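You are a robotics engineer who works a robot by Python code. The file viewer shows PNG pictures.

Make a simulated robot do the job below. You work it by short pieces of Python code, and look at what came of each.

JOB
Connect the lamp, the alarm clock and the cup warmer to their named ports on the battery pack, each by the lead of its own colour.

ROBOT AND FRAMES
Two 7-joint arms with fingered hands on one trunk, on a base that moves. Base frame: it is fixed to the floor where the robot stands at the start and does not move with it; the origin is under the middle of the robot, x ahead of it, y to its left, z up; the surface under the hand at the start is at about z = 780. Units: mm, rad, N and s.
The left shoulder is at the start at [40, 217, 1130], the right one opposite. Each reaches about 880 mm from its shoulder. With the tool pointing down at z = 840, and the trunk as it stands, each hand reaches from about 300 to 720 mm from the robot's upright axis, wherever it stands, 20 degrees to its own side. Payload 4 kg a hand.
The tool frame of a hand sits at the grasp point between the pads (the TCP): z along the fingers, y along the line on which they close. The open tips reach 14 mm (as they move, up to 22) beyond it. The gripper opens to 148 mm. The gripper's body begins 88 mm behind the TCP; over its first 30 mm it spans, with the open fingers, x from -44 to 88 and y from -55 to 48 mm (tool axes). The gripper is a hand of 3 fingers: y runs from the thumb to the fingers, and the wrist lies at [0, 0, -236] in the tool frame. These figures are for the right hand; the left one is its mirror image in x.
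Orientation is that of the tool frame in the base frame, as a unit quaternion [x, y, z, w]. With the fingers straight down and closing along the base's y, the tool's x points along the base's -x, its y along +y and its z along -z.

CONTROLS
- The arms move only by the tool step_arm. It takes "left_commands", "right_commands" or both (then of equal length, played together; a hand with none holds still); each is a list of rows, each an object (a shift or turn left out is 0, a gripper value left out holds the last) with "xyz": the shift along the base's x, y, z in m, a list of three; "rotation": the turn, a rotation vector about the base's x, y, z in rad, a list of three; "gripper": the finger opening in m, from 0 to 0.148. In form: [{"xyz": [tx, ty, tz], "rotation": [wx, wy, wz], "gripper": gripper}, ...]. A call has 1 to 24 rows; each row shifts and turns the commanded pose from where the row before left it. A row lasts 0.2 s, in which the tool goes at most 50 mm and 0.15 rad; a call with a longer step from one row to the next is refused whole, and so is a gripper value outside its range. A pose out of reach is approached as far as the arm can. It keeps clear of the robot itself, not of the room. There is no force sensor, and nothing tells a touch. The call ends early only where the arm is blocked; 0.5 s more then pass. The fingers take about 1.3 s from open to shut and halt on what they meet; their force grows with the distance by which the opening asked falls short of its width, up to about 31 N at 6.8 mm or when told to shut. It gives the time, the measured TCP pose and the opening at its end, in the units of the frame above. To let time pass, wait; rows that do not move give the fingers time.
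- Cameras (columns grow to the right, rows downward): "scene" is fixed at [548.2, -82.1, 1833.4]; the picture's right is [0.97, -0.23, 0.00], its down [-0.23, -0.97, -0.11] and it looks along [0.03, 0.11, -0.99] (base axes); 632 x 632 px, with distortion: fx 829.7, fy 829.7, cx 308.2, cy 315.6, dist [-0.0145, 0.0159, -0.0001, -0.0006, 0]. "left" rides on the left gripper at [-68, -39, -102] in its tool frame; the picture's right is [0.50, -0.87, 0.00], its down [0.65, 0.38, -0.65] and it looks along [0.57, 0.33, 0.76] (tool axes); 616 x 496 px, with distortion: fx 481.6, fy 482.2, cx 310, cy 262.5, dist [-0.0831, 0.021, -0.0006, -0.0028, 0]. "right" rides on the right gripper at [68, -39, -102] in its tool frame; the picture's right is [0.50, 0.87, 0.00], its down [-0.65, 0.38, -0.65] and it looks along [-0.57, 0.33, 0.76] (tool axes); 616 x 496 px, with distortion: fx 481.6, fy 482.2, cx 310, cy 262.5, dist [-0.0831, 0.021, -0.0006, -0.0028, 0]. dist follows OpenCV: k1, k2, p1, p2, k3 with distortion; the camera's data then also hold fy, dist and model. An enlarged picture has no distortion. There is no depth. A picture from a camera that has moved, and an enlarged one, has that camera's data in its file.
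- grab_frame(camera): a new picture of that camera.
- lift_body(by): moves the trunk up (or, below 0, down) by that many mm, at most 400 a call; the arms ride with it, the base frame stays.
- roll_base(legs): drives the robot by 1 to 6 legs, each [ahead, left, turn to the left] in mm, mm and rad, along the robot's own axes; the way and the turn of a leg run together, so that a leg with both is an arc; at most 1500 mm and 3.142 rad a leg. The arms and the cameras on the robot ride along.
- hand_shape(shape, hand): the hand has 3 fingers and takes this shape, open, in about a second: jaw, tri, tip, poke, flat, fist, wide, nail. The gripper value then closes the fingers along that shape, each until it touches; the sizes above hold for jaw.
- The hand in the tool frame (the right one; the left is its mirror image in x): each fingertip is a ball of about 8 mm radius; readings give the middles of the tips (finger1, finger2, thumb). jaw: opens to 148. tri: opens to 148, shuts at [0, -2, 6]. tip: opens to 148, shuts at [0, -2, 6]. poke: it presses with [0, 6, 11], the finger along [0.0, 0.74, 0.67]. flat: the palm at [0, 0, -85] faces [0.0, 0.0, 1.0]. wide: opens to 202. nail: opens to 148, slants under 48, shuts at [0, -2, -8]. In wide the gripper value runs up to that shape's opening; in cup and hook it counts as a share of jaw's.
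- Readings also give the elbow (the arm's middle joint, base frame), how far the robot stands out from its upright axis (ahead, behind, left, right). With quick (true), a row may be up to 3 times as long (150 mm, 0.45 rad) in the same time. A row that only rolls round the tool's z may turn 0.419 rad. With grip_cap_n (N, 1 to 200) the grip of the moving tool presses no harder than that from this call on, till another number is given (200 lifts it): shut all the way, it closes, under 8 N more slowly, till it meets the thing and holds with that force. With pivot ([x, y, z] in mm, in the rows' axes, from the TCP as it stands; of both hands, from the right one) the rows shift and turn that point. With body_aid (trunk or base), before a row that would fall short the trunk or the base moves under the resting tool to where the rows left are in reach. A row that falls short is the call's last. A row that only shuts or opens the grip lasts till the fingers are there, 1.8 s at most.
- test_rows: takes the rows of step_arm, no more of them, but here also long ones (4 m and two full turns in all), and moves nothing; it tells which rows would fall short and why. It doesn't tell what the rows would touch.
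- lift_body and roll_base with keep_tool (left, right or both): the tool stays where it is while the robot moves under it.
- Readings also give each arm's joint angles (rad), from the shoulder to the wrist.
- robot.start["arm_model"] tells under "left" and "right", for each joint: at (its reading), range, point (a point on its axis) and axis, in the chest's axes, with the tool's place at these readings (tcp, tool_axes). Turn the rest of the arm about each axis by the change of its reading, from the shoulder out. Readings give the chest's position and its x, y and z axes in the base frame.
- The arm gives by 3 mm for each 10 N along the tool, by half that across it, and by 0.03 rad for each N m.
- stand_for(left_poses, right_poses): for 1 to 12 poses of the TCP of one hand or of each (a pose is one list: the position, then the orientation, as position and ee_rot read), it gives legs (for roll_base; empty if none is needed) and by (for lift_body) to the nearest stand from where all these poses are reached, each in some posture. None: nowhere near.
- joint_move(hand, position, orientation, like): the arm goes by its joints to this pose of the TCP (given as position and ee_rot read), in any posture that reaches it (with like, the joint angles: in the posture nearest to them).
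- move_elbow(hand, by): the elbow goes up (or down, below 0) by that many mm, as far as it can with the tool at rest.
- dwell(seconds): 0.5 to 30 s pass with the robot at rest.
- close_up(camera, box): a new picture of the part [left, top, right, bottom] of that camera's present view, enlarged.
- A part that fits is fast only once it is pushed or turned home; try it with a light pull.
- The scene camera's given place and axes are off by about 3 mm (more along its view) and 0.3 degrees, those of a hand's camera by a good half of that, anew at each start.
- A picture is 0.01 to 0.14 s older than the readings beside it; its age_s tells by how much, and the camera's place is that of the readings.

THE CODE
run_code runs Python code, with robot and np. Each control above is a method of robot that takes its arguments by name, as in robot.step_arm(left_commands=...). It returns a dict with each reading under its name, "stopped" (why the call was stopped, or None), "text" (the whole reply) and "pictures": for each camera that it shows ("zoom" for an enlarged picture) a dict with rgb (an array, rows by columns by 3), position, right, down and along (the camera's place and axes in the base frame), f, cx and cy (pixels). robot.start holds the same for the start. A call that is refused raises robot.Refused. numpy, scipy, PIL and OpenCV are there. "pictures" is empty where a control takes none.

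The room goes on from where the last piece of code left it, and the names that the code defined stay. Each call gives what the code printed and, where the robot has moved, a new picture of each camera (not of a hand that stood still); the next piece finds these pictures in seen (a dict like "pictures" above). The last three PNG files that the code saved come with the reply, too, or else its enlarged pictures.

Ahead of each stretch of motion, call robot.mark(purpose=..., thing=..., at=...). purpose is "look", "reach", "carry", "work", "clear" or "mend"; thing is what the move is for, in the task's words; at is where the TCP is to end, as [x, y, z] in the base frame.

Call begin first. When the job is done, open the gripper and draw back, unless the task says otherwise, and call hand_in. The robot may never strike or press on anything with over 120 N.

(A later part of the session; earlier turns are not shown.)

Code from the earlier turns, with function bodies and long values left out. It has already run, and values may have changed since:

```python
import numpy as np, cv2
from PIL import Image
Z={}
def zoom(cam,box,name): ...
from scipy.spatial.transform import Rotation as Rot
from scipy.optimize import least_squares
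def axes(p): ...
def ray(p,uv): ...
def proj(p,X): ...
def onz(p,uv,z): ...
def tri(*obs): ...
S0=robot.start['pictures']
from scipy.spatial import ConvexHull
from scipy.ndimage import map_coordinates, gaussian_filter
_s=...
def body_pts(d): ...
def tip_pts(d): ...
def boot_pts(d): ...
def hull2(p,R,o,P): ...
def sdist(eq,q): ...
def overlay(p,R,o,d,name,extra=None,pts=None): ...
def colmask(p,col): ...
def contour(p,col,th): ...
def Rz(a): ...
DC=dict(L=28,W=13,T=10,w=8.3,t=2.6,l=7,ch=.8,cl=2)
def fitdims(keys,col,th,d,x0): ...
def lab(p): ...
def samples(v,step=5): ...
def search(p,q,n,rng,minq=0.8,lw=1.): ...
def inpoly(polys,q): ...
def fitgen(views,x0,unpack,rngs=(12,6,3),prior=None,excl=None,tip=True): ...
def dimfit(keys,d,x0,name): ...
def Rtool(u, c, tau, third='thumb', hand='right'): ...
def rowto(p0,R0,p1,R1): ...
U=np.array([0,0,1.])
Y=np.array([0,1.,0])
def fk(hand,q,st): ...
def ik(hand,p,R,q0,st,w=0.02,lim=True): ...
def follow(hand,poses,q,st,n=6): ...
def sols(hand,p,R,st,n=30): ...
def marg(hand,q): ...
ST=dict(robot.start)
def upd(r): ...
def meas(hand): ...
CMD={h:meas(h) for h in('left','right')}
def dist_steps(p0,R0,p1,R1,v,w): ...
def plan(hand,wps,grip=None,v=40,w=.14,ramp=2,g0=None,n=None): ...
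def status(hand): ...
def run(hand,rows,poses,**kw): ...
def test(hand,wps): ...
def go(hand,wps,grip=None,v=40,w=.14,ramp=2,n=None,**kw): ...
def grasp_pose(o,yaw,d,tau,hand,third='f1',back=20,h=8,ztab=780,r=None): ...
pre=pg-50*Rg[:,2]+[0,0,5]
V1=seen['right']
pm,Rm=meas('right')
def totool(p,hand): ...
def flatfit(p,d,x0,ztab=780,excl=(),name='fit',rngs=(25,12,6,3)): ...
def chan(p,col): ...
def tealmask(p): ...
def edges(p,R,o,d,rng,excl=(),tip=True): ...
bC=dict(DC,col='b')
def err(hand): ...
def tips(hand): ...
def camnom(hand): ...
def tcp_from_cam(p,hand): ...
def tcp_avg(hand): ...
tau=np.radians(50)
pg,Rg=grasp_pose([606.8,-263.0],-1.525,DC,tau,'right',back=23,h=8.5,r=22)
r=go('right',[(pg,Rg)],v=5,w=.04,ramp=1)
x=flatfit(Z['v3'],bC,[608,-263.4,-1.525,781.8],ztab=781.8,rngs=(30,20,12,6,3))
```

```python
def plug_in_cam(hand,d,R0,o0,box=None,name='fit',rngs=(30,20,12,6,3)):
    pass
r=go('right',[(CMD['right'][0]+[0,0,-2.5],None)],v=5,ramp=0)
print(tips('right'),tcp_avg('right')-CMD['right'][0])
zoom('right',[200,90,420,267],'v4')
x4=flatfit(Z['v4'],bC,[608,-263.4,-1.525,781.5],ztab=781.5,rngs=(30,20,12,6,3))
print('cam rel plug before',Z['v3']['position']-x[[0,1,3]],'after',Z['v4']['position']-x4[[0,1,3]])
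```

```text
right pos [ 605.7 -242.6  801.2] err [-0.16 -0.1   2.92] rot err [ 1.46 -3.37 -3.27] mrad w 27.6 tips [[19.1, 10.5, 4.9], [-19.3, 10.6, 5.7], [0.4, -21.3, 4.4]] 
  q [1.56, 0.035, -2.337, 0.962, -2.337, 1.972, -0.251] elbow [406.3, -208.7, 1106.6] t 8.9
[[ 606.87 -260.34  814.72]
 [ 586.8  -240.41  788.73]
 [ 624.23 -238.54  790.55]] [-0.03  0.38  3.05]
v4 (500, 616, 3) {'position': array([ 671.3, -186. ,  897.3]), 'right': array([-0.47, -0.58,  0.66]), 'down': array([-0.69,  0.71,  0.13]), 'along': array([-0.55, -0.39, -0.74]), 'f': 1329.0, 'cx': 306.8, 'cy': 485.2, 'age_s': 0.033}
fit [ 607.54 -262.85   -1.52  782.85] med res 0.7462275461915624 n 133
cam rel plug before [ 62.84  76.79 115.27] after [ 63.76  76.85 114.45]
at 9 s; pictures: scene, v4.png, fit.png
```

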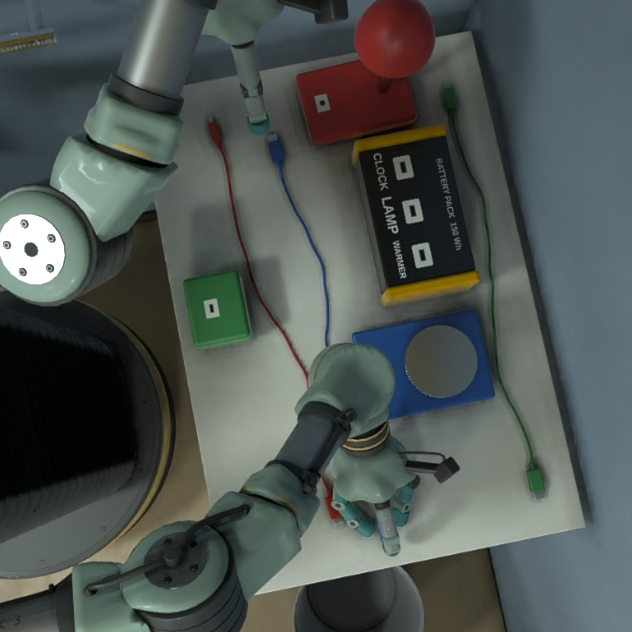

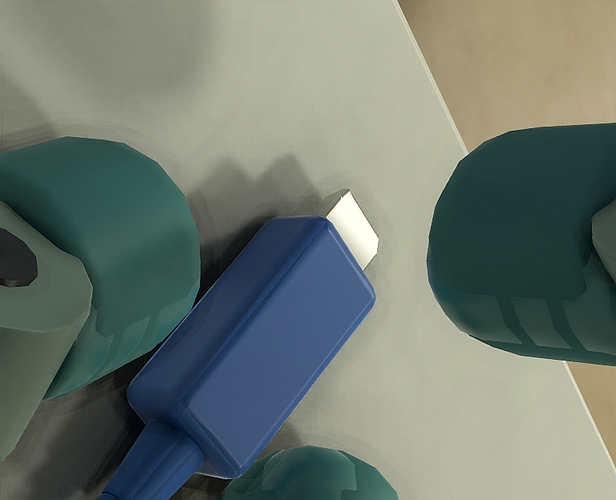

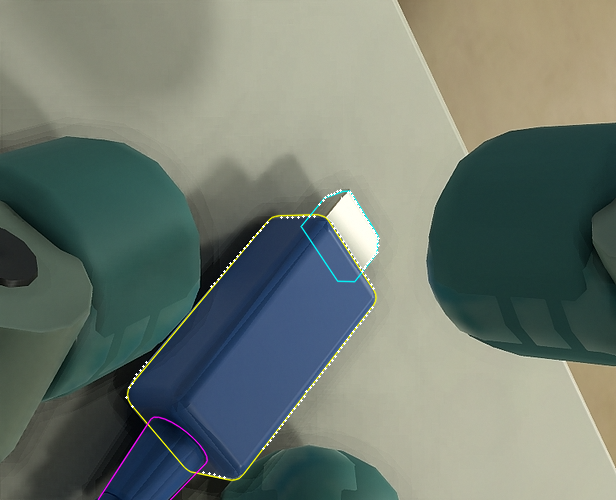

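```python
def grip(hand,w,dz=0,nrows=1,**kw):
    p,R=CMD[hand];rows=[dict(xyz=[0,0,dz/1000/nrows],gripper=w/1000) for i in range(nrows)]+([dict(gripper=w/1000)] if dz else [])
    poses=[CMD[hand]]+[(p+[0,0,dz],R)]*len(rows)
    return run(hand,rows,poses,**kw)
r=grip('right',0,dz=-1,grip_cap_n=20)
print(tips('right'),tcp_avg('right')-CMD['right'][0])
zoom('right',[200,90,420,267],'v5')
zoom('scene',[335,470,425,560],'w')
```

```text
right pos [ 606.  -241.6  799.9] err [0.14 0.9  2.62] rot err [ 3.05 -1.34 -3.12] mrad w 8.7 tips [[9.5, 4.7, 5.8], [-13.3, 8.0, 7.1], [0.2, -14.9, 6.0]] 
  q [1.557, 0.033, -2.337, 0.956, -2.337, 1.97, -0.253] elbow [403.8, -206.5, 1102.7] t 9.8
[[ 607.15 -252.82  804.24]
 [ 592.47 -242.75  789.56]
 [ 619.   -240.94  790.49]] [0.5  1.08 2.11]
v5 (500, 616, 3) {'position': array([ 672.1, -185.6,  894.7]), 'right': array([-0.48, -0.58,  0.66]), 'down': array([-0.69,  0.71,  0.13]), 'along': array([-0.55, -0.39, -0.74]), 'f': 1329.0, 'cx': 306.8, 'cy': 485.2, 'age_s': 0.032}
w (632, 632, 3) {'position': array([ 548.2,  -82.1, 1833.4]), 'right': array([ 0.97, -0.23,  0.  ]), 'down': array([-0.23, -0.97, -0.11]), 'along': array([ 0.03,  0.11, -0.99]), 'f': 5805.1, 'cx': -187.3, 'cy': -1080.9, 'age_s': 0.049}
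at 10 s; pictures: scene, right, v5.png, w.png
```

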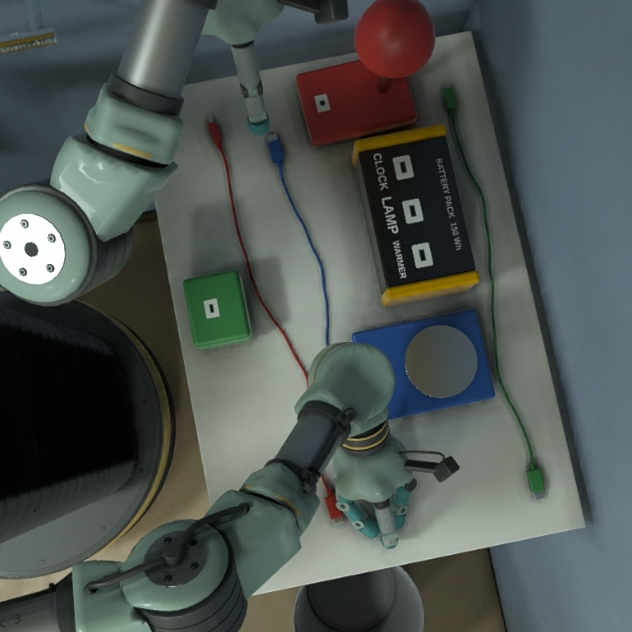

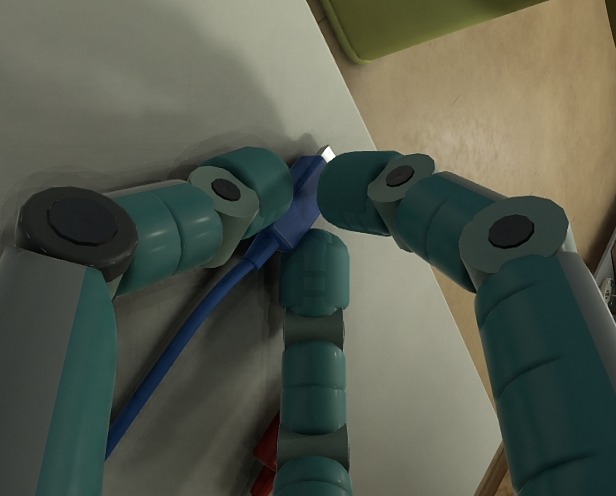

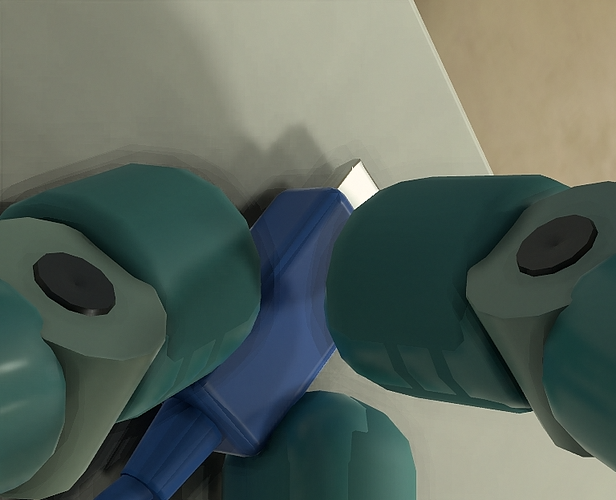

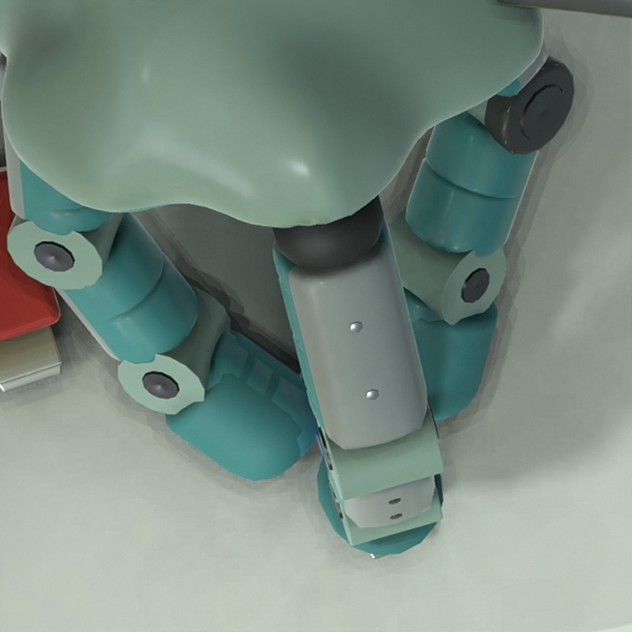

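```python
def posefit(p,d,R0,o0,name='fit',rngs=(30,20,12,6,3),wp=(.3,.3,.3),wr=(10,10,10),excl=()):
    un=lambda x,i:(R0@Rot.from_rotvec(x[3:]/100).as_matrix(),o0+R0@x[:3],d)
    x,im=fitgen([p],np.zeros(6),un,rngs=rngs,prior=lambda x:np.r_[x[:3]*wp,x[3:]/100*wr],excl=[excl])
    Image.fromarray(im).save(name+'.png');R,o,_=un(x,0);return R,o
def incam(p,R,o): A=axes(p);return A@R,A@(o-p['position'])
def outcam(p,R,o): A=axes(p);return A.T@R,A.T@o+p['position']
x5=flatfit(Z['v5'],bC,[607,-263.4,-1.525,781.5],ztab=781.5,rngs=(40,30,20,12,6,3),name='fit2')
PC=incam(Z['v5'],Rz(x5[2]),np.array([x5[0],x5[1],x5[3]+4.65]))
robot.mark(purpose='carry',thing="blue lead's small plug",at=[640.,-58.,830.])
r=go('right',[(CMD['right'][0]+[0,5,40],None)],v=12)
zoom('right',[200,90,420,267],'v6')
R6,o6=posefit(Z['v6'],bC,*outcam(Z['v6'],*PC))
```

```text
fit [ 610.06 -265.02   -1.47  781.27] med res 0.5906647684642792 n 53
right pos [ 605.2 -237.5  836.2] err [-0.66 -0.   -1.08] rot err [ 2.61 -0.62 -1.53] mrad w 0.0 tips [[1.1, 1.3, 5.0], [-6.7, 3.2, 6.8], [-0.2, -7.8, 6.4]] 
  q [1.623, 0.054, -2.302, 1.03, -2.368, 2.049, -0.291] elbow [406.7, -215.7, 1134.4] t 11.6
v6 (500, 616, 3) {'position': array([ 670.4, -180.7,  933. ]), 'right': array([-0.48, -0.58,  0.66]), 'down': array([-0.69,  0.71,  0.13]), 'along': array([-0.55, -0.39, -0.74]), 'f': 1329.0, 'cx': 306.8, 'cy': 485.2, 'age_s': 0.03}
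fit [0. 0. 0. 0. 0. 0.] med res 0.0 n 24
at 12 s; pictures: scene, right, fit2.png, v6.png, fit.png
```

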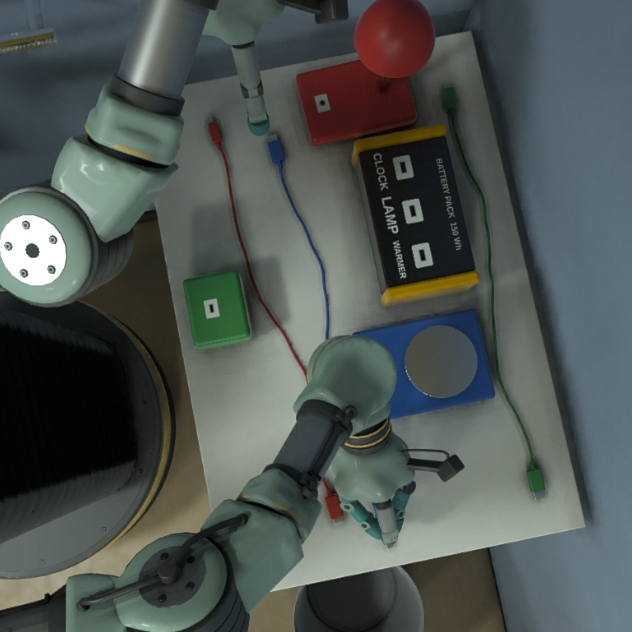

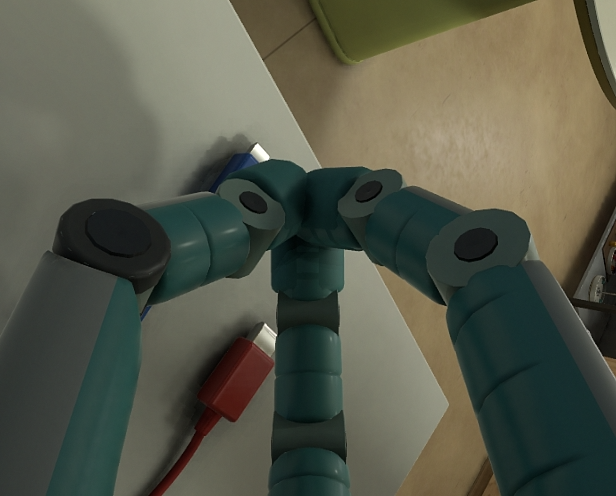

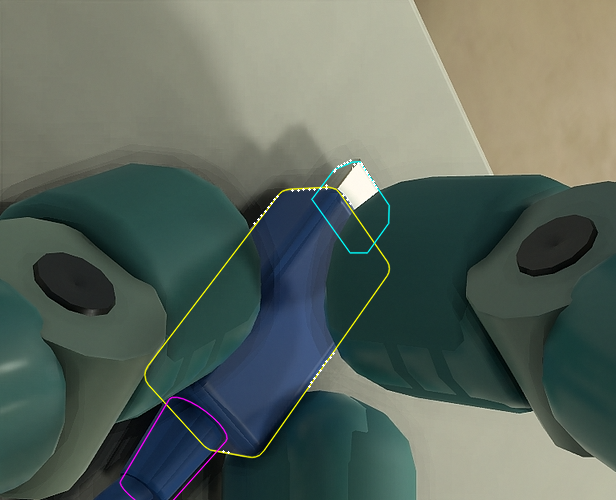

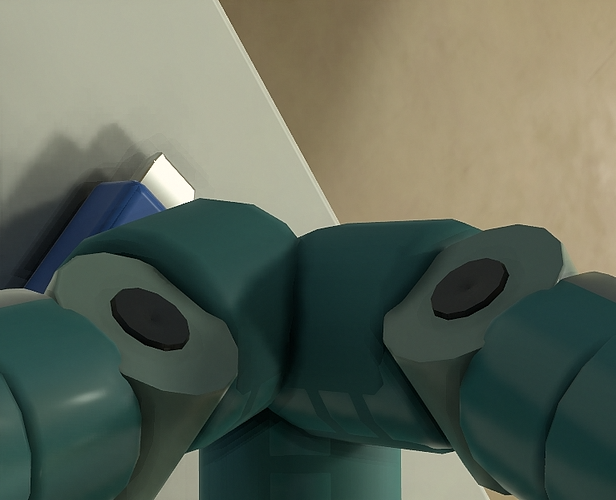

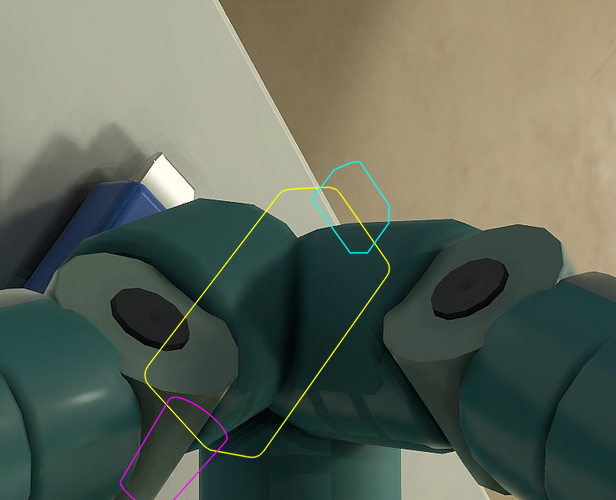

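```python
x6=flatfit(Z['v6'],bC,[608,-265,-1.5,781.5],ztab=781.5,rngs=(40,30,20,12,6,3),name='fit2')
def drawtips(p,hand,tp,name,rad=8):
    c,A=camnom(hand);q=dict(p,position=c,right=A[0],down=A[1],along=A[2]);im=np.ascontiguousarray(p['rgb'].copy())
    for t in tp:
        uv=proj(q,t)[0];dep=(np.array(t)-c)@A[2]
        cv2.circle(im,tuple(int(round(a)) for a in uv),2,(255,255,0),-1)
        v=proj(q,np.array(t)+rad*_s);v=v[ConvexHull(v).vertices];cv2.polylines(im,[np.round(v).astype(np.int32)],True,(255,255,0),1,cv2.LINE_AA)
    Image.fromarray(im).save(name+'.png');return im
a=drawtips(Z['v2'],'right',[[19.1,10.5,4.9],[-19.3,10.6,5.7],[-1.0,-21.8,5.2]],'t1')
b=drawtips(Z['v5'],'right',[[9.5,4.7,5.8],[-13.3,8.0,7.1],[0.2,-14.9,6.0]],'t1')
Image.fromarray(cv2.resize(np.hstack([a,b]),None,fx=1.3,fy=1.3)).save('t1.png')
zoom('scene',[335,470,425,560],'w')
```

```text
fit [ 609.21 -262.68   -1.41  781.53] med res 0.40120799257738327 n 63
w (632, 632, 3) {'position': array([ 548.2,  -82.1, 1833.4]), 'right': array([ 0.97, -0.23,  0.  ]), 'down': array([-0.23, -0.97, -0.11]), 'along': array([ 0.03,  0.11, -0.99]), 'f': 5805.1, 'cx': -187.3, 'cy': -1080.9, 'age_s': 0.047}
at 12 s; pictures: fit2.png, t1.png, w.png
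```

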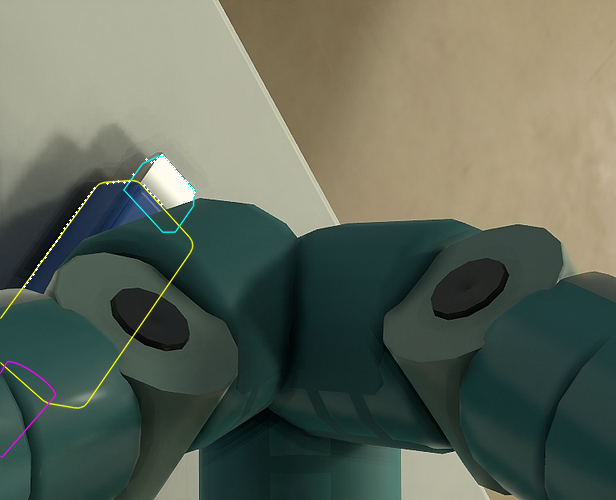

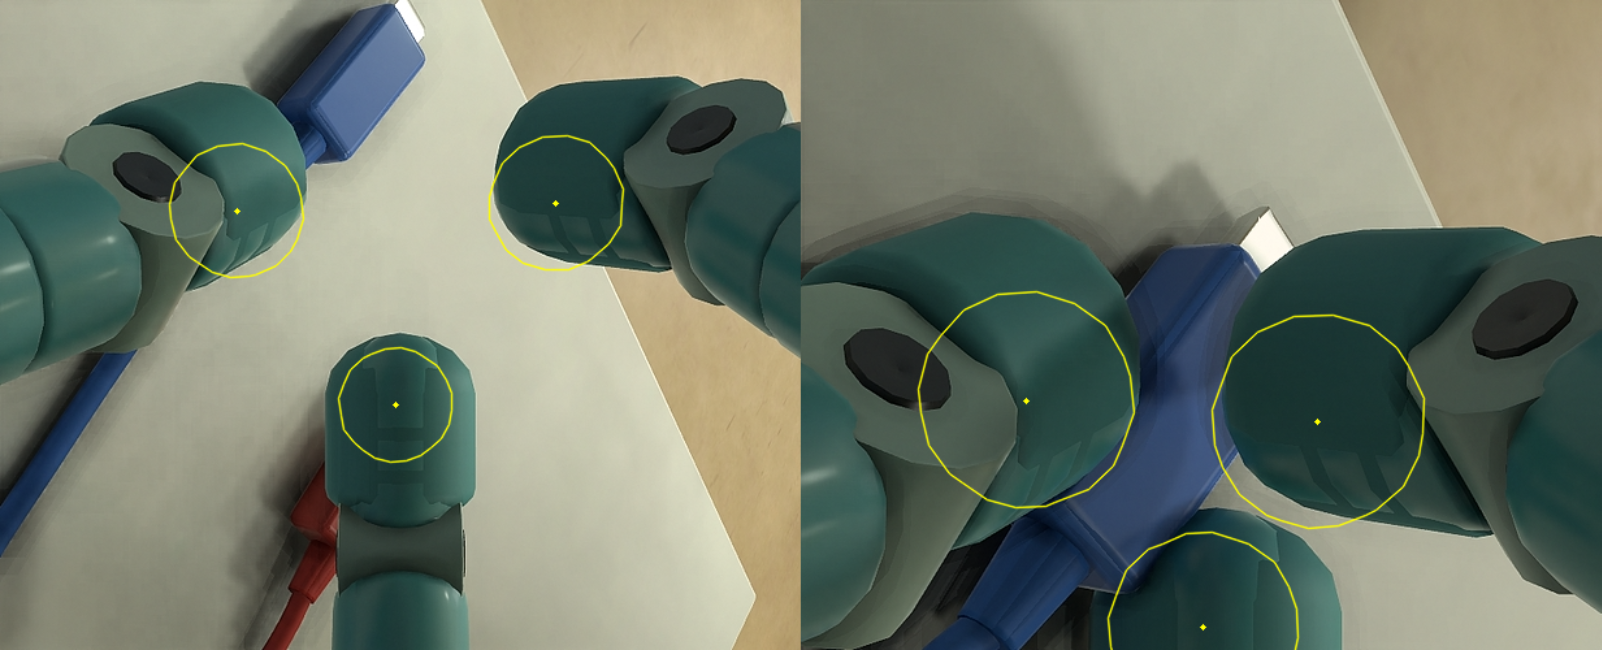

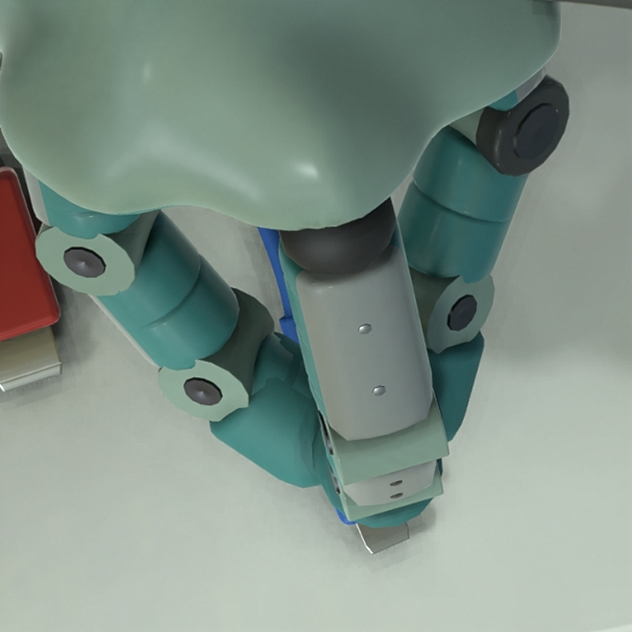

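```python
def toolcam(p,hand):
    c,A=camnom(hand);q={k:v for k,v in p.items()};q.update(position=c,right=A[0],down=A[1],along=A[2]);return q
c,A=camnom('right')
Rp,op=A.T@PC[0],A.T@PC[1]+c
print('tips in plug frame',(np.array([[9.5,4.7,5.8],[-13.3,8.0,7.1],[0.2,-14.9,6.0]])-op)@Rp)
def rawteal(p):
    a=gaussian_filter(p['rgb'].astype(float),(1,1,0));s=a.sum(2)+10
    return ((a[...,1]-a[...,0])/s>.075)&(abs(a[...,1]-a[...,2])/s<.07)
m=rawteal(Z['v2']);m3=rawteal(Z['v4'])
Image.fromarray(np.hstack([m,m3]).astype(np.uint8)*255).save('m.png')
zoom('right',[190,140,430,333],'v7')
zoom('scene',[345,490,405,550],'w2')
```

```text
tips in plug frame [[-12.74  -0.95  17.32]
 [-24.13 -14.61   2.62]
 [-23.4   11.97   3.53]]
v7 (500, 616, 3) {'position': array([ 670.4, -180.7,  933. ]), 'right': array([-0.48, -0.58,  0.66]), 'down': array([-0.69,  0.71,  0.13]), 'along': array([-0.55, -0.39, -0.74]), 'f': 1223.3, 'cx': 307.0, 'cy': 317.0, 'age_s': 0.03}
w2 (632, 632, 3) {'position': array([ 548.2,  -82.1, 1833.4]), 'right': array([ 0.97, -0.23,  0.  ]), 'down': array([-0.23, -0.97, -0.11]), 'along': array([ 0.03,  0.11, -0.99]), 'f': 8711.7, 'cx': -387.0, 'cy': -1833.0, 'age_s': 0.047}
at 12 s; pictures: m.png, v7.png, w2.png
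```

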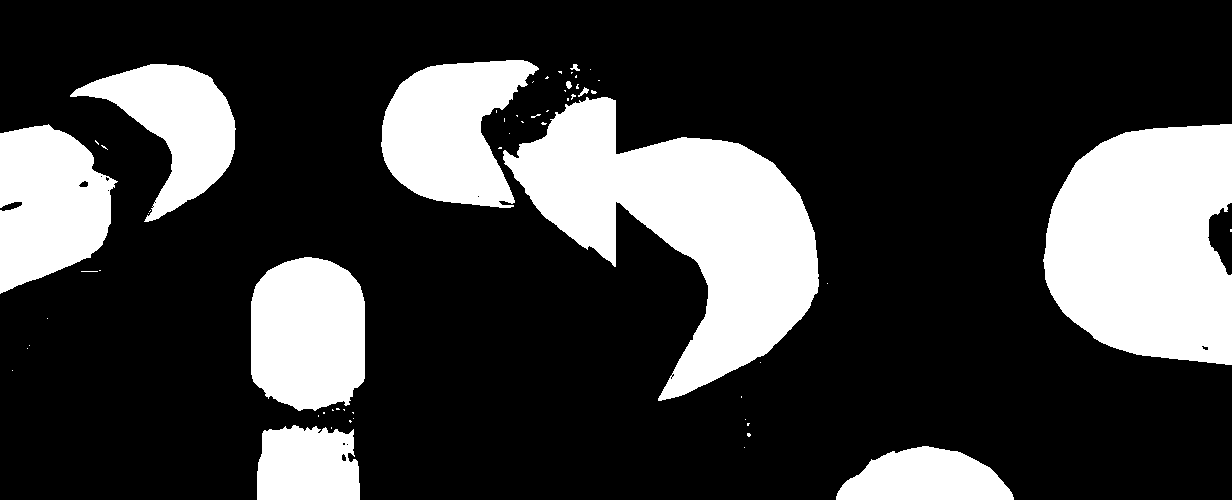

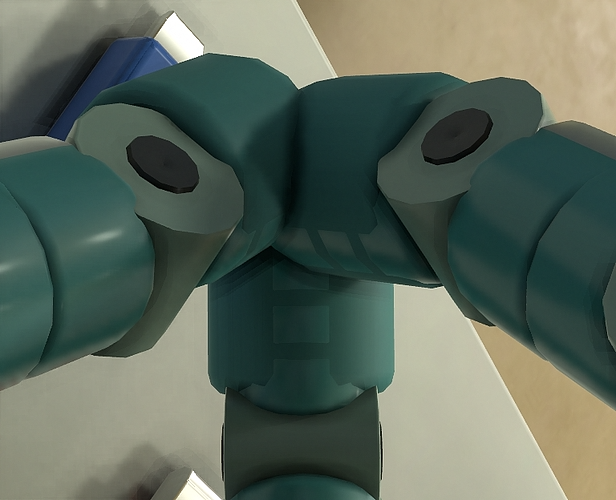

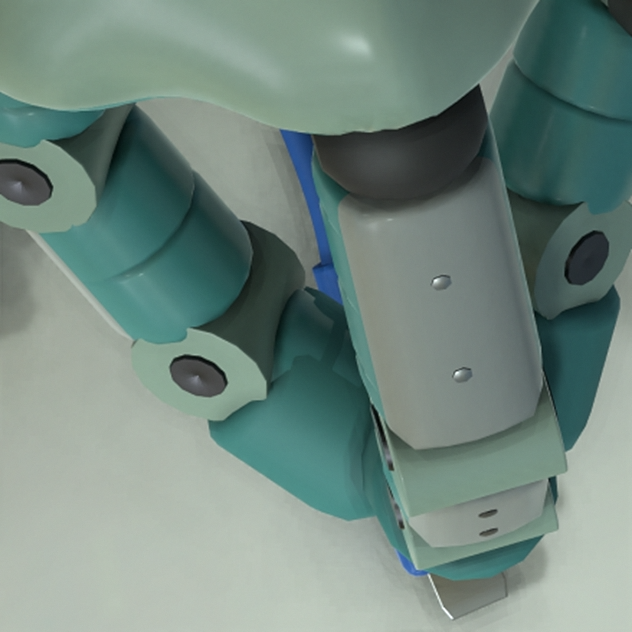

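```python
def tipshape(s):
    a,b,c,n=s;out=[]
    for th in np.linspace(0,2*np.pi,24,endpoint=False):
        out.append([-14,a*np.cos(th),b*np.sin(th)])
        for ph in np.linspace(0,np.pi/2,9):
            rr=np.cos(ph)**(2/n) if ph<np.pi/2-1e-6 else 0;out.append([c*np.sin(ph)**(2/n),a*rr*np.cos(th),b*rr*np.sin(th)])
    return np.array(out)
AZ=[np.radians(30),np.radians(150),np.radians(-90)]
def linkframe(i,phi):
    e=np.array([np.cos(AZ[i]),np.sin(AZ[i]),0]);d=-np.sin(phi)*e+np.cos(phi)*U;nb=np.cos(phi)*e+np.sin(phi)*U
    return np.c_[d,np.cross(nb,d),nb]
T0=np.array([[19.1,10.5,4.9],[-19.3,10.6,5.7],[-1.0,-21.8,5.2]])
pv=toolcam(Z['v2'],'right');m=rawteal(Z['v2']).astype(np.uint8)
cs,_=cv2.findContours(m,cv2.RETR_LIST,cv2.CHAIN_APPROX_NONE);Cc=np.vstack([c[:,0] for c in cs]).astype(float)
sel=[Cc[inp] for inp in ([inpoly([[(370,40),(505,40),(505,72),(420,90),(420,185),(495,198),(495,220),(370,220)]],q) for q in Cc],
 [inpoly([[(240,245),(375,245),(375,365),(240,365)]],q) for q in Cc],
 [inpoly([[(95,60),(250,40),(250,200),(165,225),(160,205),(200,150),(170,90),(100,90)]],q) for q in Cc])]
joints=[((539,99),0),((113,135),2)]
def model(x):
    Ps=[];Js=[]
    for i in range(3):
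        F=linkframe(i,x[7] if i<2 else x[8]);cen=T0[i]+F@[x[4],0,x[5]]
        Ps.append(cen+tipshape(x[:4])@F.T);Js.append((cen-x[6]*F[:,0],F))
    return Ps,Js
def res(x):
    q=dict(pv,position=pv['position']+x[9:12]);Ps,Js=model(x);out=[]
    for P,s in zip(Ps,sel): out.append(sdist(ConvexHull(proj(q,P)).equations,s)/3)
    for uv,i in joints:
        J,F=Js[i];sg=np.sign((q['position']-J)@F[:,1]);out.append((proj(q,J+sg*10*F[:,1])[0]-uv))
    return np.r_[np.concatenate(out),x[9:12]/1.5]
x0=[10.5,9.5,9,2.2,0,2,20,.8,.7,0,0,0]
f=least_squares(res,x0,loss='soft_l1');xf=f.x;print(xf,np.median(abs(f.fun)))
im=Z['v2']['rgb'].copy();q=dict(pv,position=pv['position']+xf[9:12])
for P in model(xf)[0]:
    v=proj(q,P);cv2.polylines(im,[np.round(v[ConvexHull(v).vertices]).astype(np.int32)],True,(255,255,0),1)
Image.fromarray(im).save('t1.png')
for td in(30,40,45,50,55,60):
    R=Rtool(-Y,U,np.radians(td),'f1');s=''
    for i in(1,2):
        P=(model(xf)[0][i]-T0[i])@R.T;sg=-np.sign((R@T0[i])[0]);k=np.argsort(-sg*P[:,0])[:3]
        J,F=model(xf)[1][i];ax=R@F[:,1];jl=(R@(J-T0[i]))[2]-9*abs(ax[2])-9*np.sqrt(1-ax[2]**2)
        s+=f' | f{i} low {P[:,2].min():.1f} knuckle {jl:.1f} support {P[k].mean(0)}'
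    print(td,s)
```

```text
[10.54 10.62  5.98  1.52  5.75  6.58 25.04  0.73  0.54 -0.77 -0.56  1.89] 0.4026780206849546
30  | f1 low -17.2 knuckle -7.9 support [ 7.84  0.31 -5.13] | f2 low -16.4 knuckle -4.5 support [-7.13  0.15 -5.11]
40  | f1 low -16.8 knuckle -10.6 support [ 7.84 -0.59 -5.11] | f2 low -16.5 knuckle -7.4 support [-7.13 -0.74 -5.06]
45  | f1 low -16.6 knuckle -11.9 support [ 7.84 -1.03 -5.04] | f2 low -16.5 knuckle -8.8 support [-7.13 -1.18 -4.97]
50  | f1 low -16.3 knuckle -13.2 support [ 7.84 -1.47 -4.93] | f2 low -16.3 knuckle -10.2 support [-7.13 -1.61 -4.85]
55  | f1 low -15.9 knuckle -14.3 support [ 7.84 -1.89 -4.78] | f2 low -16.0 knuckle -11.5 support [-7.13 -2.03 -4.69]
60  | f1 low -15.3 knuckle -15.5 support [ 7.84 -2.3  -4.6 ] | f2 low -15.6 knuckle -12.8 support [-7.13 -2.43 -4.5 ]
at 12 s; pictures: t1.png
```

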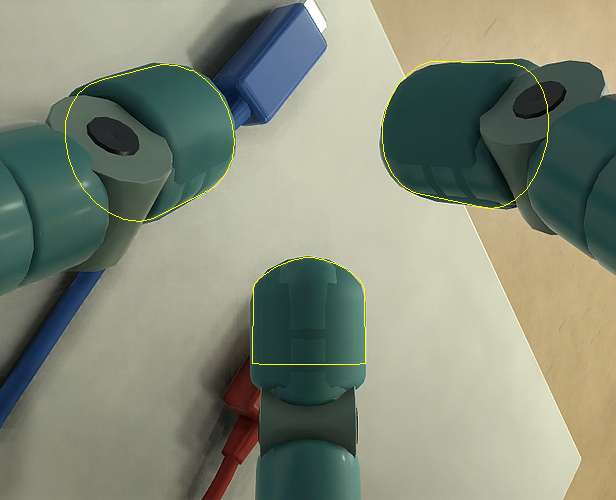

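```python
pg,Rg=grasp_pose([608.6,-263.0],-1.42,DC,tau,'right',back=19,h=7.5,r=20.5)
robot.mark(purpose='mend',thing="blue lead's small plug",at=[float(a) for a in pg])
rows,poses=plan('right',[(pg+[0,0,15],Rg),(pg,Rg)],v=8,ramp=1)
rows[0]['gripper']=.026
r=run('right',rows,poses)
print(tips('right'))
zoom('right',[200,90,420,267],'v4')
x4=flatfit(Z['v4'],bC,[609,-263,-1.42,781.5],ztab=781.5,rngs=(40,30,20,12,6,3))
def tips_in_plug(p,R,o,hand):
    c,A=camnom(hand);Rc,oc=incam(p,R,o);return (np.array(ST[hand+'_fingertips'])-(A.T@oc+c))@(A.T@Rc)
print(tips_in_plug(Z['v4'],Rz(x4[2]),np.array([x4[0],x4[1],x4[3]+4.65]),'right'))
```

```text
right pos [ 604.5 -246.3  801. ] err [-1.55 -0.11  1.79] rot err [0.78 1.52 1.99] mrad w 27.0 tips [[17.1, 10.4, 6.2], [-18.1, 11.1, 6.1], [0.1, -21.3, 6.2]] 
  q [1.571, 0.093, -2.302, 1.103, -2.428, 1.946, -0.225] elbow [406.8, -231.8, 1111.9] t 13.4
[[ 606.75 -263.78  812.33]
 [ 585.76 -247.32  789.35]
 [ 622.45 -241.46  788.9 ]]
v4 (500, 616, 3) {'position': array([ 664. , -182.6,  895.7]), 'right': array([-0.41, -0.63,  0.66]), 'down': array([-0.76,  0.64,  0.13]), 'along': array([-0.51, -0.45, -0.74]), 'f': 1329.0, 'cx': 306.8, 'cy': 485.2, 'age_s': 0.028}
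fit [ 609.09 -261.9    -1.39  781.71] med res 0.6882146548783794 n 121
[[  0.21  -2.17  25.04]
 [-19.76 -19.91   2.11]
 [-18.96  17.24   1.59]]
at 13 s; pictures: scene, right, v4.png, fit.png
```

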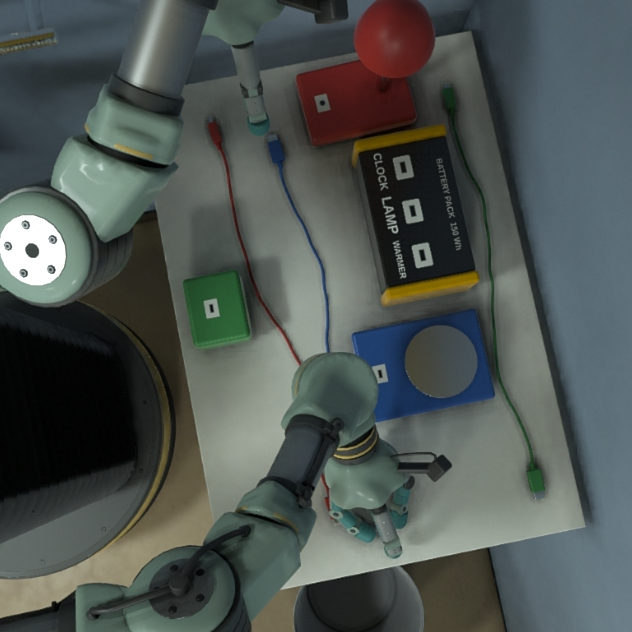

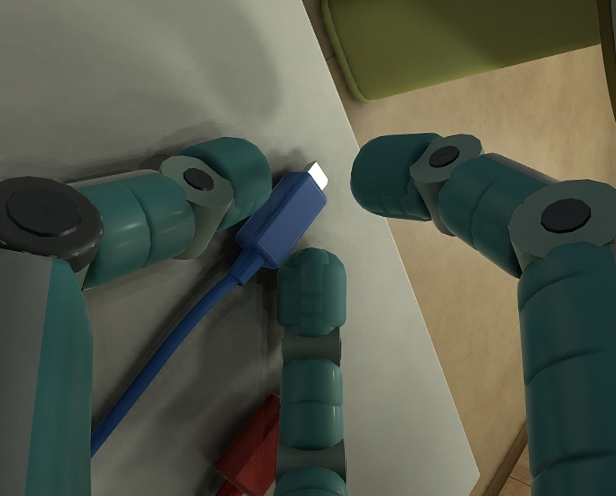

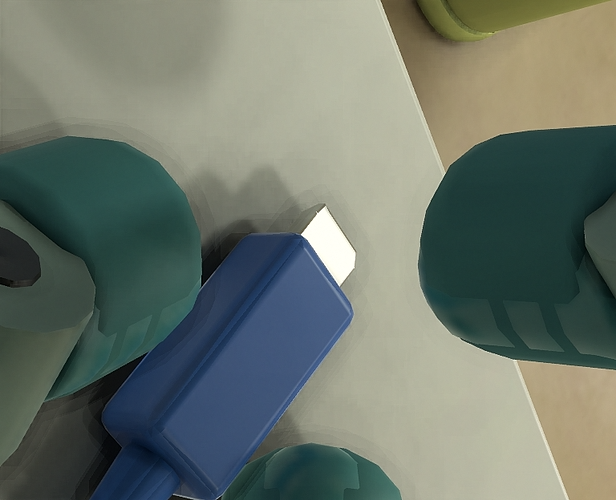

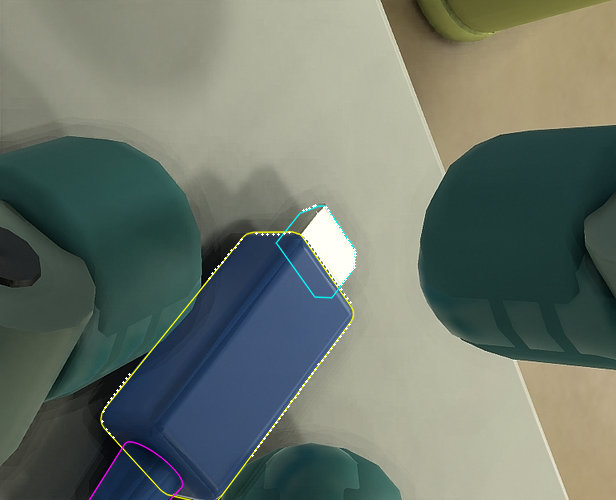

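```python
r=grip('right',11,dz=-2,grip_cap_n=200)
r=upd(robot.dwell(seconds=1));status('right')
print(tips('right'),tcp_avg('right')-CMD['right'][0])
zoom('right',[200,90,420,267],'v5')
x5=flatfit(Z['v5'],bC,[609,-263,-1.40,781.5],ztab=781.5,rngs=(40,30,20,12,6,3))
print(tips_in_plug(Z['v5'],Rz(x5[2]),np.array([x5[0],x5[1],x5[3]+4.65]),'right'))
```

```text
right pos [ 605.5 -245.4  798.8] err [-0.55  0.79  1.59] rot err [0.86 2.68 0.51] mrad w 16.0 tips [[1.2, 1.4, -0.7], [-8.5, 8.8, 3.9], [-0.2, -13.2, 4.2]] 
  q [1.564, 0.089, -2.302, 1.094, -2.428, 1.944, -0.227] elbow [407.6, -225.8, 1110.3] t 14.3
right pos [ 606.  -245.3  799.2] err [-0.05  0.89  1.99] rot err [0.86 2.68 0.51] mrad w 15.0 tips [[0.3, 0.1, -0.5], [-10.1, 7.8, 4.0], [-0.2, -13.2, 4.2]] 
  q [1.566, 0.089, -2.302, 1.094, -2.428, 1.944, -0.227] elbow [407.6, -225.8, 1110.3] t 15.3
[[ 606.04 -245.11  799.76]
 [ 594.31 -247.02  792.95]
 [ 617.01 -242.46  791.28]] [-0.15  0.89  1.7 ]
v5 (500, 616, 3) {'position': array([ 665.2, -182.8,  894.1]), 'right': array([-0.41, -0.63,  0.66]), 'down': array([-0.76,  0.64,  0.13]), 'along': array([-0.51, -0.45, -0.74]), 'f': 1329.0, 'cx': 306.8, 'cy': 485.2, 'age_s': 0.026}
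fit [ 610.17 -264.49   -1.33  781.56] med res 1.3526174402849591 n 52
[[-19.88   0.46  12.97]
 [-20.83 -11.4    6.17]
 [-19.81  11.73   4.47]]
at 15 s; pictures: scene, right, v5.png, fit.png
```

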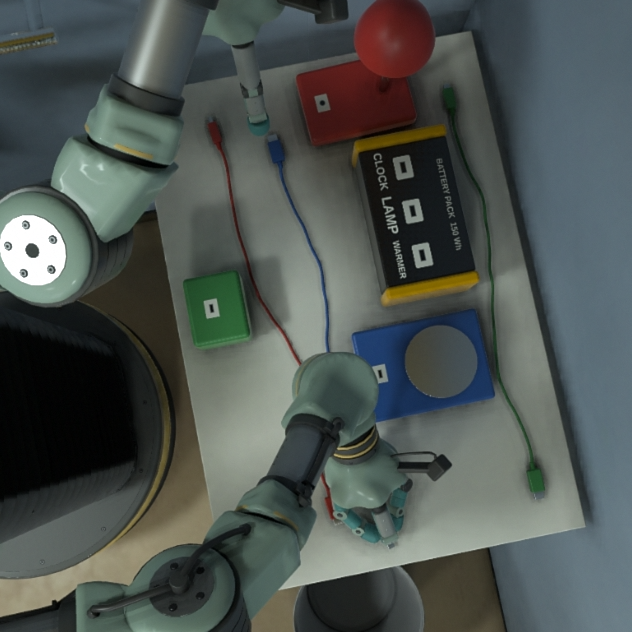

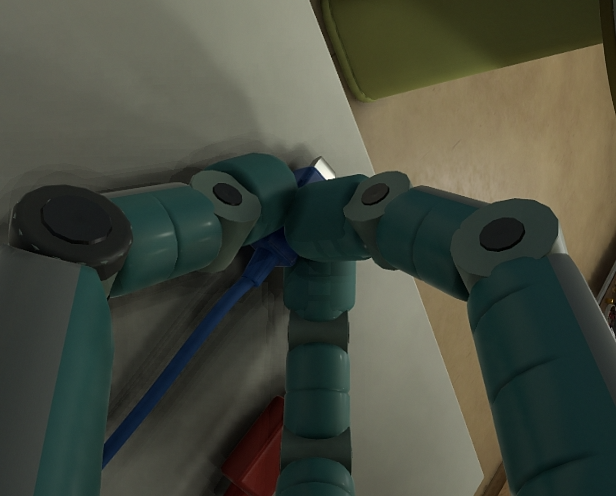

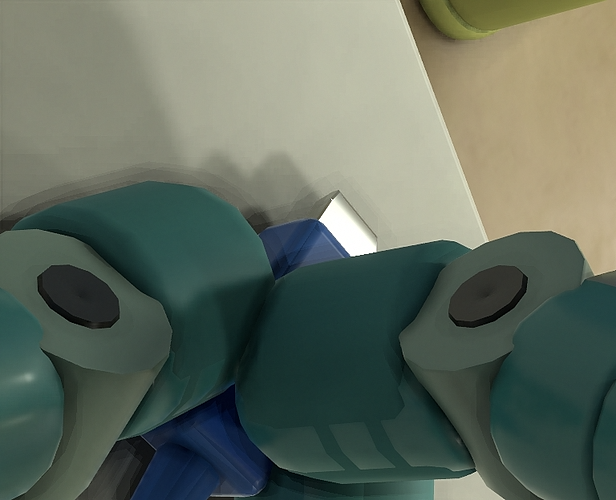

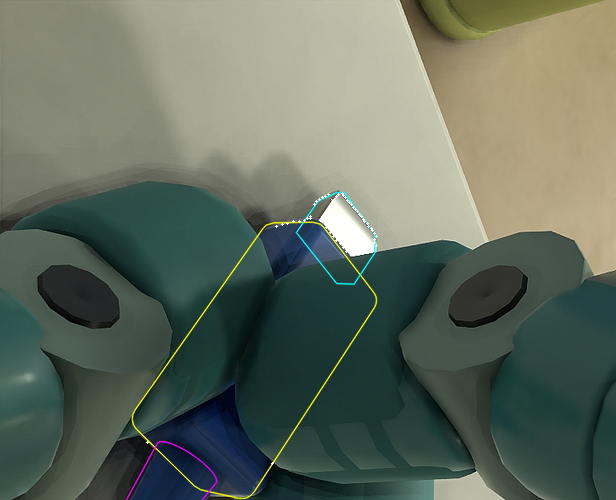

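```python
L0=S0['left']
for uv in((372,163),(424,268),(520,237)): print('left floor line',onz(L0,uv,0),onz(L0,uv,80))
for uv in((488,548),(507,630)): print('far floor line',onz(S0['scene'],uv,0),onz(S0['scene'],uv,80))
print('tbl corner',tri((S0['scene'],(183,86)),(L0,(303,189))))
print('rod end',tri((S0['scene'],(55,38)),(L0,(360,440))))
for z in(0,400,450):print('green thing',onz(V1,(338,75),z))
print(tri((V1,(338,75)),(seen['right'],(360,100))))
zoom('left',[220,330,560,496],'x1')
zoom('scene',[0,0,200,200],'x2')
zoom('left',[200,60,616,400],'x3')
```

```text
left floor line [-22.43 416.92   0.  ] [ 22.11 404.56  80.  ]
left floor line [-457.06  433.71    0.  ] [-382.85  420.2    80.  ]
left floor line [-487.9   121.69    0.  ] [-411.58  129.49   80.  ]
far floor line [ 859.26 -458.73    0.  ] [ 845.69 -442.29   80.  ]
far floor line [ 856.25 -633.92    0.  ] [ 842.81 -609.84   80.  ]
tbl corner (array([490.61, 318.36, 909.58]), array([4.18, 4.18]))
rod end (array([ 381.92,  344.2 , 1025.  ]), array([0.11, 0.11]))
green thing [  269.69 -1171.97     0.  ]
green thing [ 442.52 -722.41  400.  ]
green thing [ 464.12 -666.22  450.  ]
(array([ 594.89, -343.3 ,  737.74]), array([6.29, 6.29]))
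x1 (500, 616, 3) {'position': array([ 630.2,  236.8, 1170.5]), 'right': array([-0.5 , -0.87, -0.  ]), 'down': array([-0.65,  0.38,  0.66]), 'along': array([-0.57,  0.33, -0.76]), 'f': 838.9, 'cx': 159.4, 'cy': 13.4, 'age_s': 0.03}
x2 (632, 632, 3) {'position': array([ 548.2,  -82.1, 1833.4]), 'right': array([ 0.97, -0.23,  0.  ]), 'down': array([-0.23, -0.97, -0.11]), 'along': array([ 0.03,  0.11, -0.99]), 'f': 2613.1, 'cx': 972.6, 'cy': 996.0, 'age_s': 0.043}
x3 (500, 616, 3) {'position': array([ 630.2,  236.8, 1170.5]), 'right': array([-0.5 , -0.87, -0.  ]), 'down': array([-0.65,  0.38,  0.66]), 'along': array([-0.57,  0.33, -0.76]), 'f': 677.5, 'cx': 159.7, 'cy': 298.4, 'age_s': 0.03}
at 15 s; pictures: x1.png, x2.png, x3.png
```

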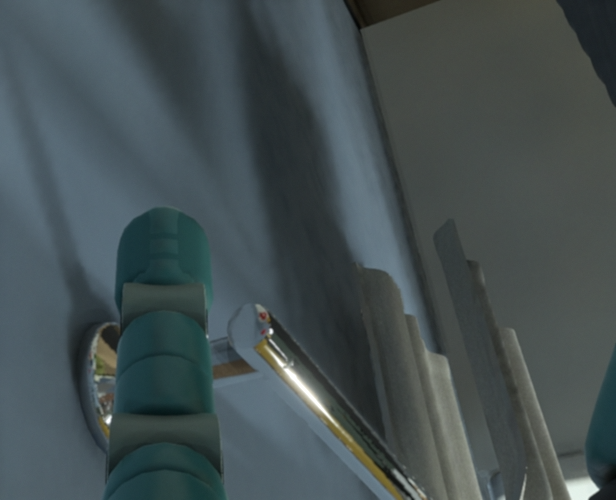

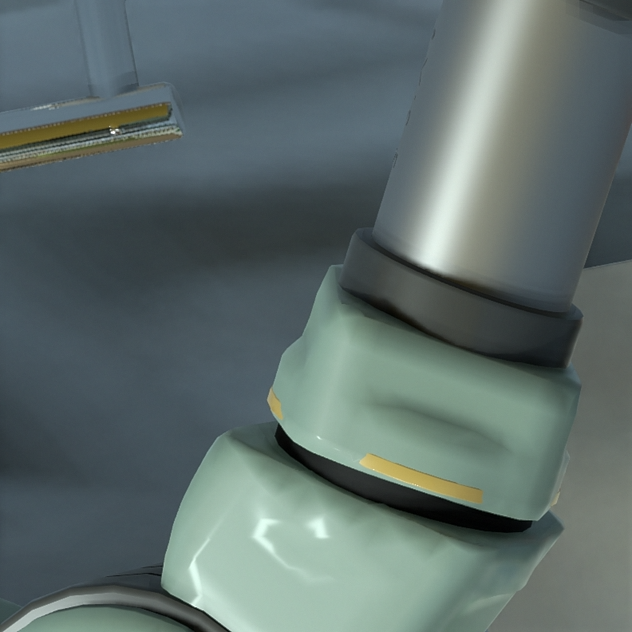

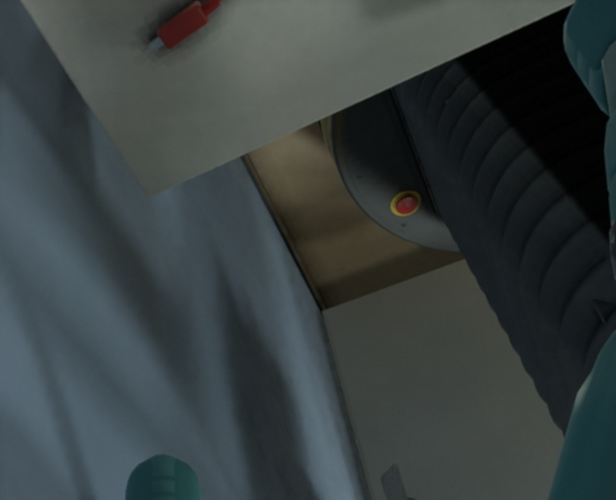

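```python
def Rdown(yaw_y):
    y=np.array([np.cos(yaw_y),np.sin(yaw_y),0]);z=-U;return np.c_[np.cross(y,z),y,z]
yawC=-1.35;uC=np.array([np.cos(yawC),np.sin(yawC),0])
Rn=Rdown(yawC-np.pi/2);ctr=np.array([609,-264.,0])-14*uC
pn=ctr+4*Rn[:,1]+[0,0,830];print(pn,Rn)
robot.mark(purpose='mend',thing="blue lead's small plug",at=[float(pn[0]),float(pn[1]),790.])
r=grip('right',30,dz=3)
if test('right',[(CMD['right'][0]+[0,0,20],CMD['right'][1]),(pn,Rn)]):
    r=go('right',[(CMD['right'][0]+[0,0,20],None),(pn,Rn)])
    r=upd(robot.hand_shape(shape='nail',hand='right'));status('right')
    r=go('right',[(pn-[0,0,15],Rn)],grip=36,n=6)
    zoom('right',[130,90,490,380],'v2')
```

```text
[ 602.03 -251.22  830.  ] [[ 0.22 -0.98 -0.  ]
 [-0.98 -0.22 -0.  ]
 [ 0.    0.   -1.  ]]
right pos [ 603.9 -247.   800.1] err [-2.15 -0.81 -0.11] rot err [0.86 2.68 0.51] mrad w 29.9 tips [[13.0, 7.4, 2.9], [-17.7, 11.9, 4.6], [-0.1, -19.8, 5.2]] 
  q [1.571, 0.093, -2.304, 1.105, -2.426, 1.948, -0.225] elbow [407.1, -228.2, 1114.0] t 16.3
every row is in reach
right pos [ 600.5 -250.3  830.7] err [-1.53  0.92  0.7 ] rot err [ 4.37 -0.94  0.21] mrad w 29.9 tips [[20.1, 12.0, 6.5], [-19.4, 11.0, 5.5], [0.4, -23.0, 6.2]] 
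  q [1.538, 0.588, -1.728, 1.244, -2.044, 1.663, -0.066] elbow [359.6, -395.3, 1117.5] t 19.6
right pos [ 600.5 -250.3  830.8] err [-1.53  0.92  0.8 ] rot err [ 4.37 -0.94  0.21] mrad w 138.7 tips [[68.6, 40.3, 6.0], [-70.2, 40.2, 6.8], [0.1, -80.5, 6.0]] 
  q [1.538, 0.588, -1.728, 1.244, -2.044, 1.663, -0.066] elbow [359.6, -395.3, 1117.5] t 20.5
right pos [ 601.1 -251.6  816. ] err [-0.93 -0.38  1.  ] rot err [ 4.37 -0.94  0.21] mrad w 49.7 tips [[25.6, 13.6, -8.8], [-24.3, 13.8, -7.8], [0.0, -35.7, -3.2]] 
  q [1.51, 0.583, -1.726, 1.232, -2.049, 1.637, -0.059] elbow [360.0, -392.0, 1112.4] t 22.4
v2 (500, 616, 3) {'position': array([ 654.2, -308.9,  917. ]), 'right': array([-0.73, -0.68, -0.  ]), 'down': array([-0.51,  0.55,  0.65]), 'along': array([-0.44,  0.48, -0.76]), 'f': 806.7, 'cx': 306.5, 'cy': 297.6, 'age_s': 0.039}
at 23 s; pictures: scene, right, v2.png
```

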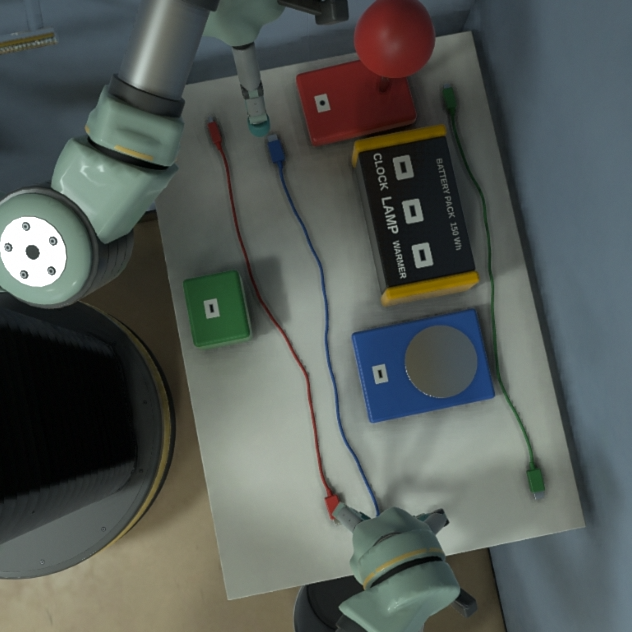

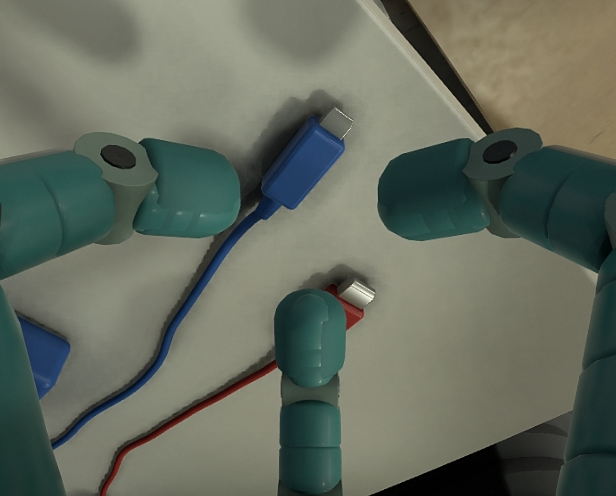

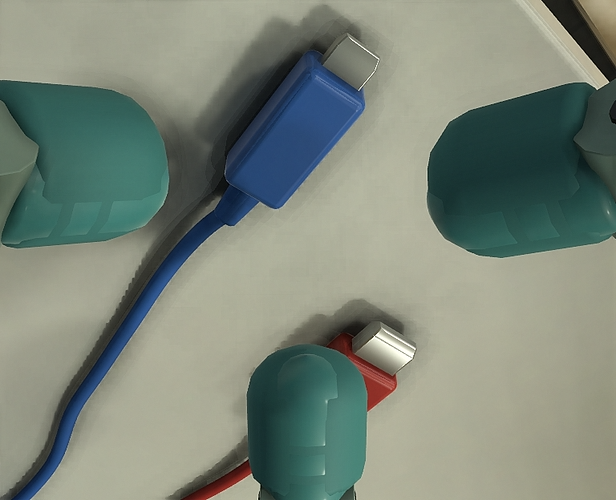

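```python
r=upd(robot.dwell(seconds=.5));status('right')
zoom('right',[230,70,390,199+30],'v1')
x=flatfit(Z['v1'],bC,[609,-264,-1.35,781.5],ztab=781.5,rngs=(60,40,25,12,6,3))
print(tips_in_plug(Z['v1'],Rz(x[2]),np.array([x[0],x[1],x[3]+4.65]),'right'))
zoom('right',[60,60,560,462],'v2')
```

```text
right pos [ 601.1 -251.4  816. ] err [-0.93 -0.18  1.  ] rot err [ 4.37 -0.94  0.21] mrad w 35.8 tips [[22.3, 13.0, -8.1], [-21.4, 12.9, -8.1], [0.3, -25.9, -7.9]] 
  q [1.51, 0.583, -1.726, 1.232, -2.049, 1.637, -0.059] elbow [360.0, -392.0, 1112.4] t 23.3
v1 (500, 616, 3) {'position': array([ 654.2, -308.8,  917. ]), 'right': array([-0.73, -0.68, -0.  ]), 'down': array([-0.51,  0.55,  0.65]), 'along': array([-0.44,  0.48, -0.76]), 'f': 1489.3, 'cx': 306.8, 'cy': 603.8, 'age_s': 0.024}
fit [ 607.75 -266.48   -1.46  780.73] med res 0.5577552635386667 n 182
[[  7.47 -15.31  37.74]
 [-35.99 -19.93  37.77]
 [-18.6   20.99  37.57]]
v2 (500, 616, 3) {'position': array([ 654.2, -308.8,  917. ]), 'right': array([-0.73, -0.68, -0.  ]), 'down': array([-0.51,  0.55,  0.65]), 'along': array([-0.44,  0.48, -0.76]), 'f': 572.4, 'cx': 306.1, 'cy': 251.8, 'age_s': 0.024}
at 23 s; pictures: scene, right, v1.png, fit.png, v2.png
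```

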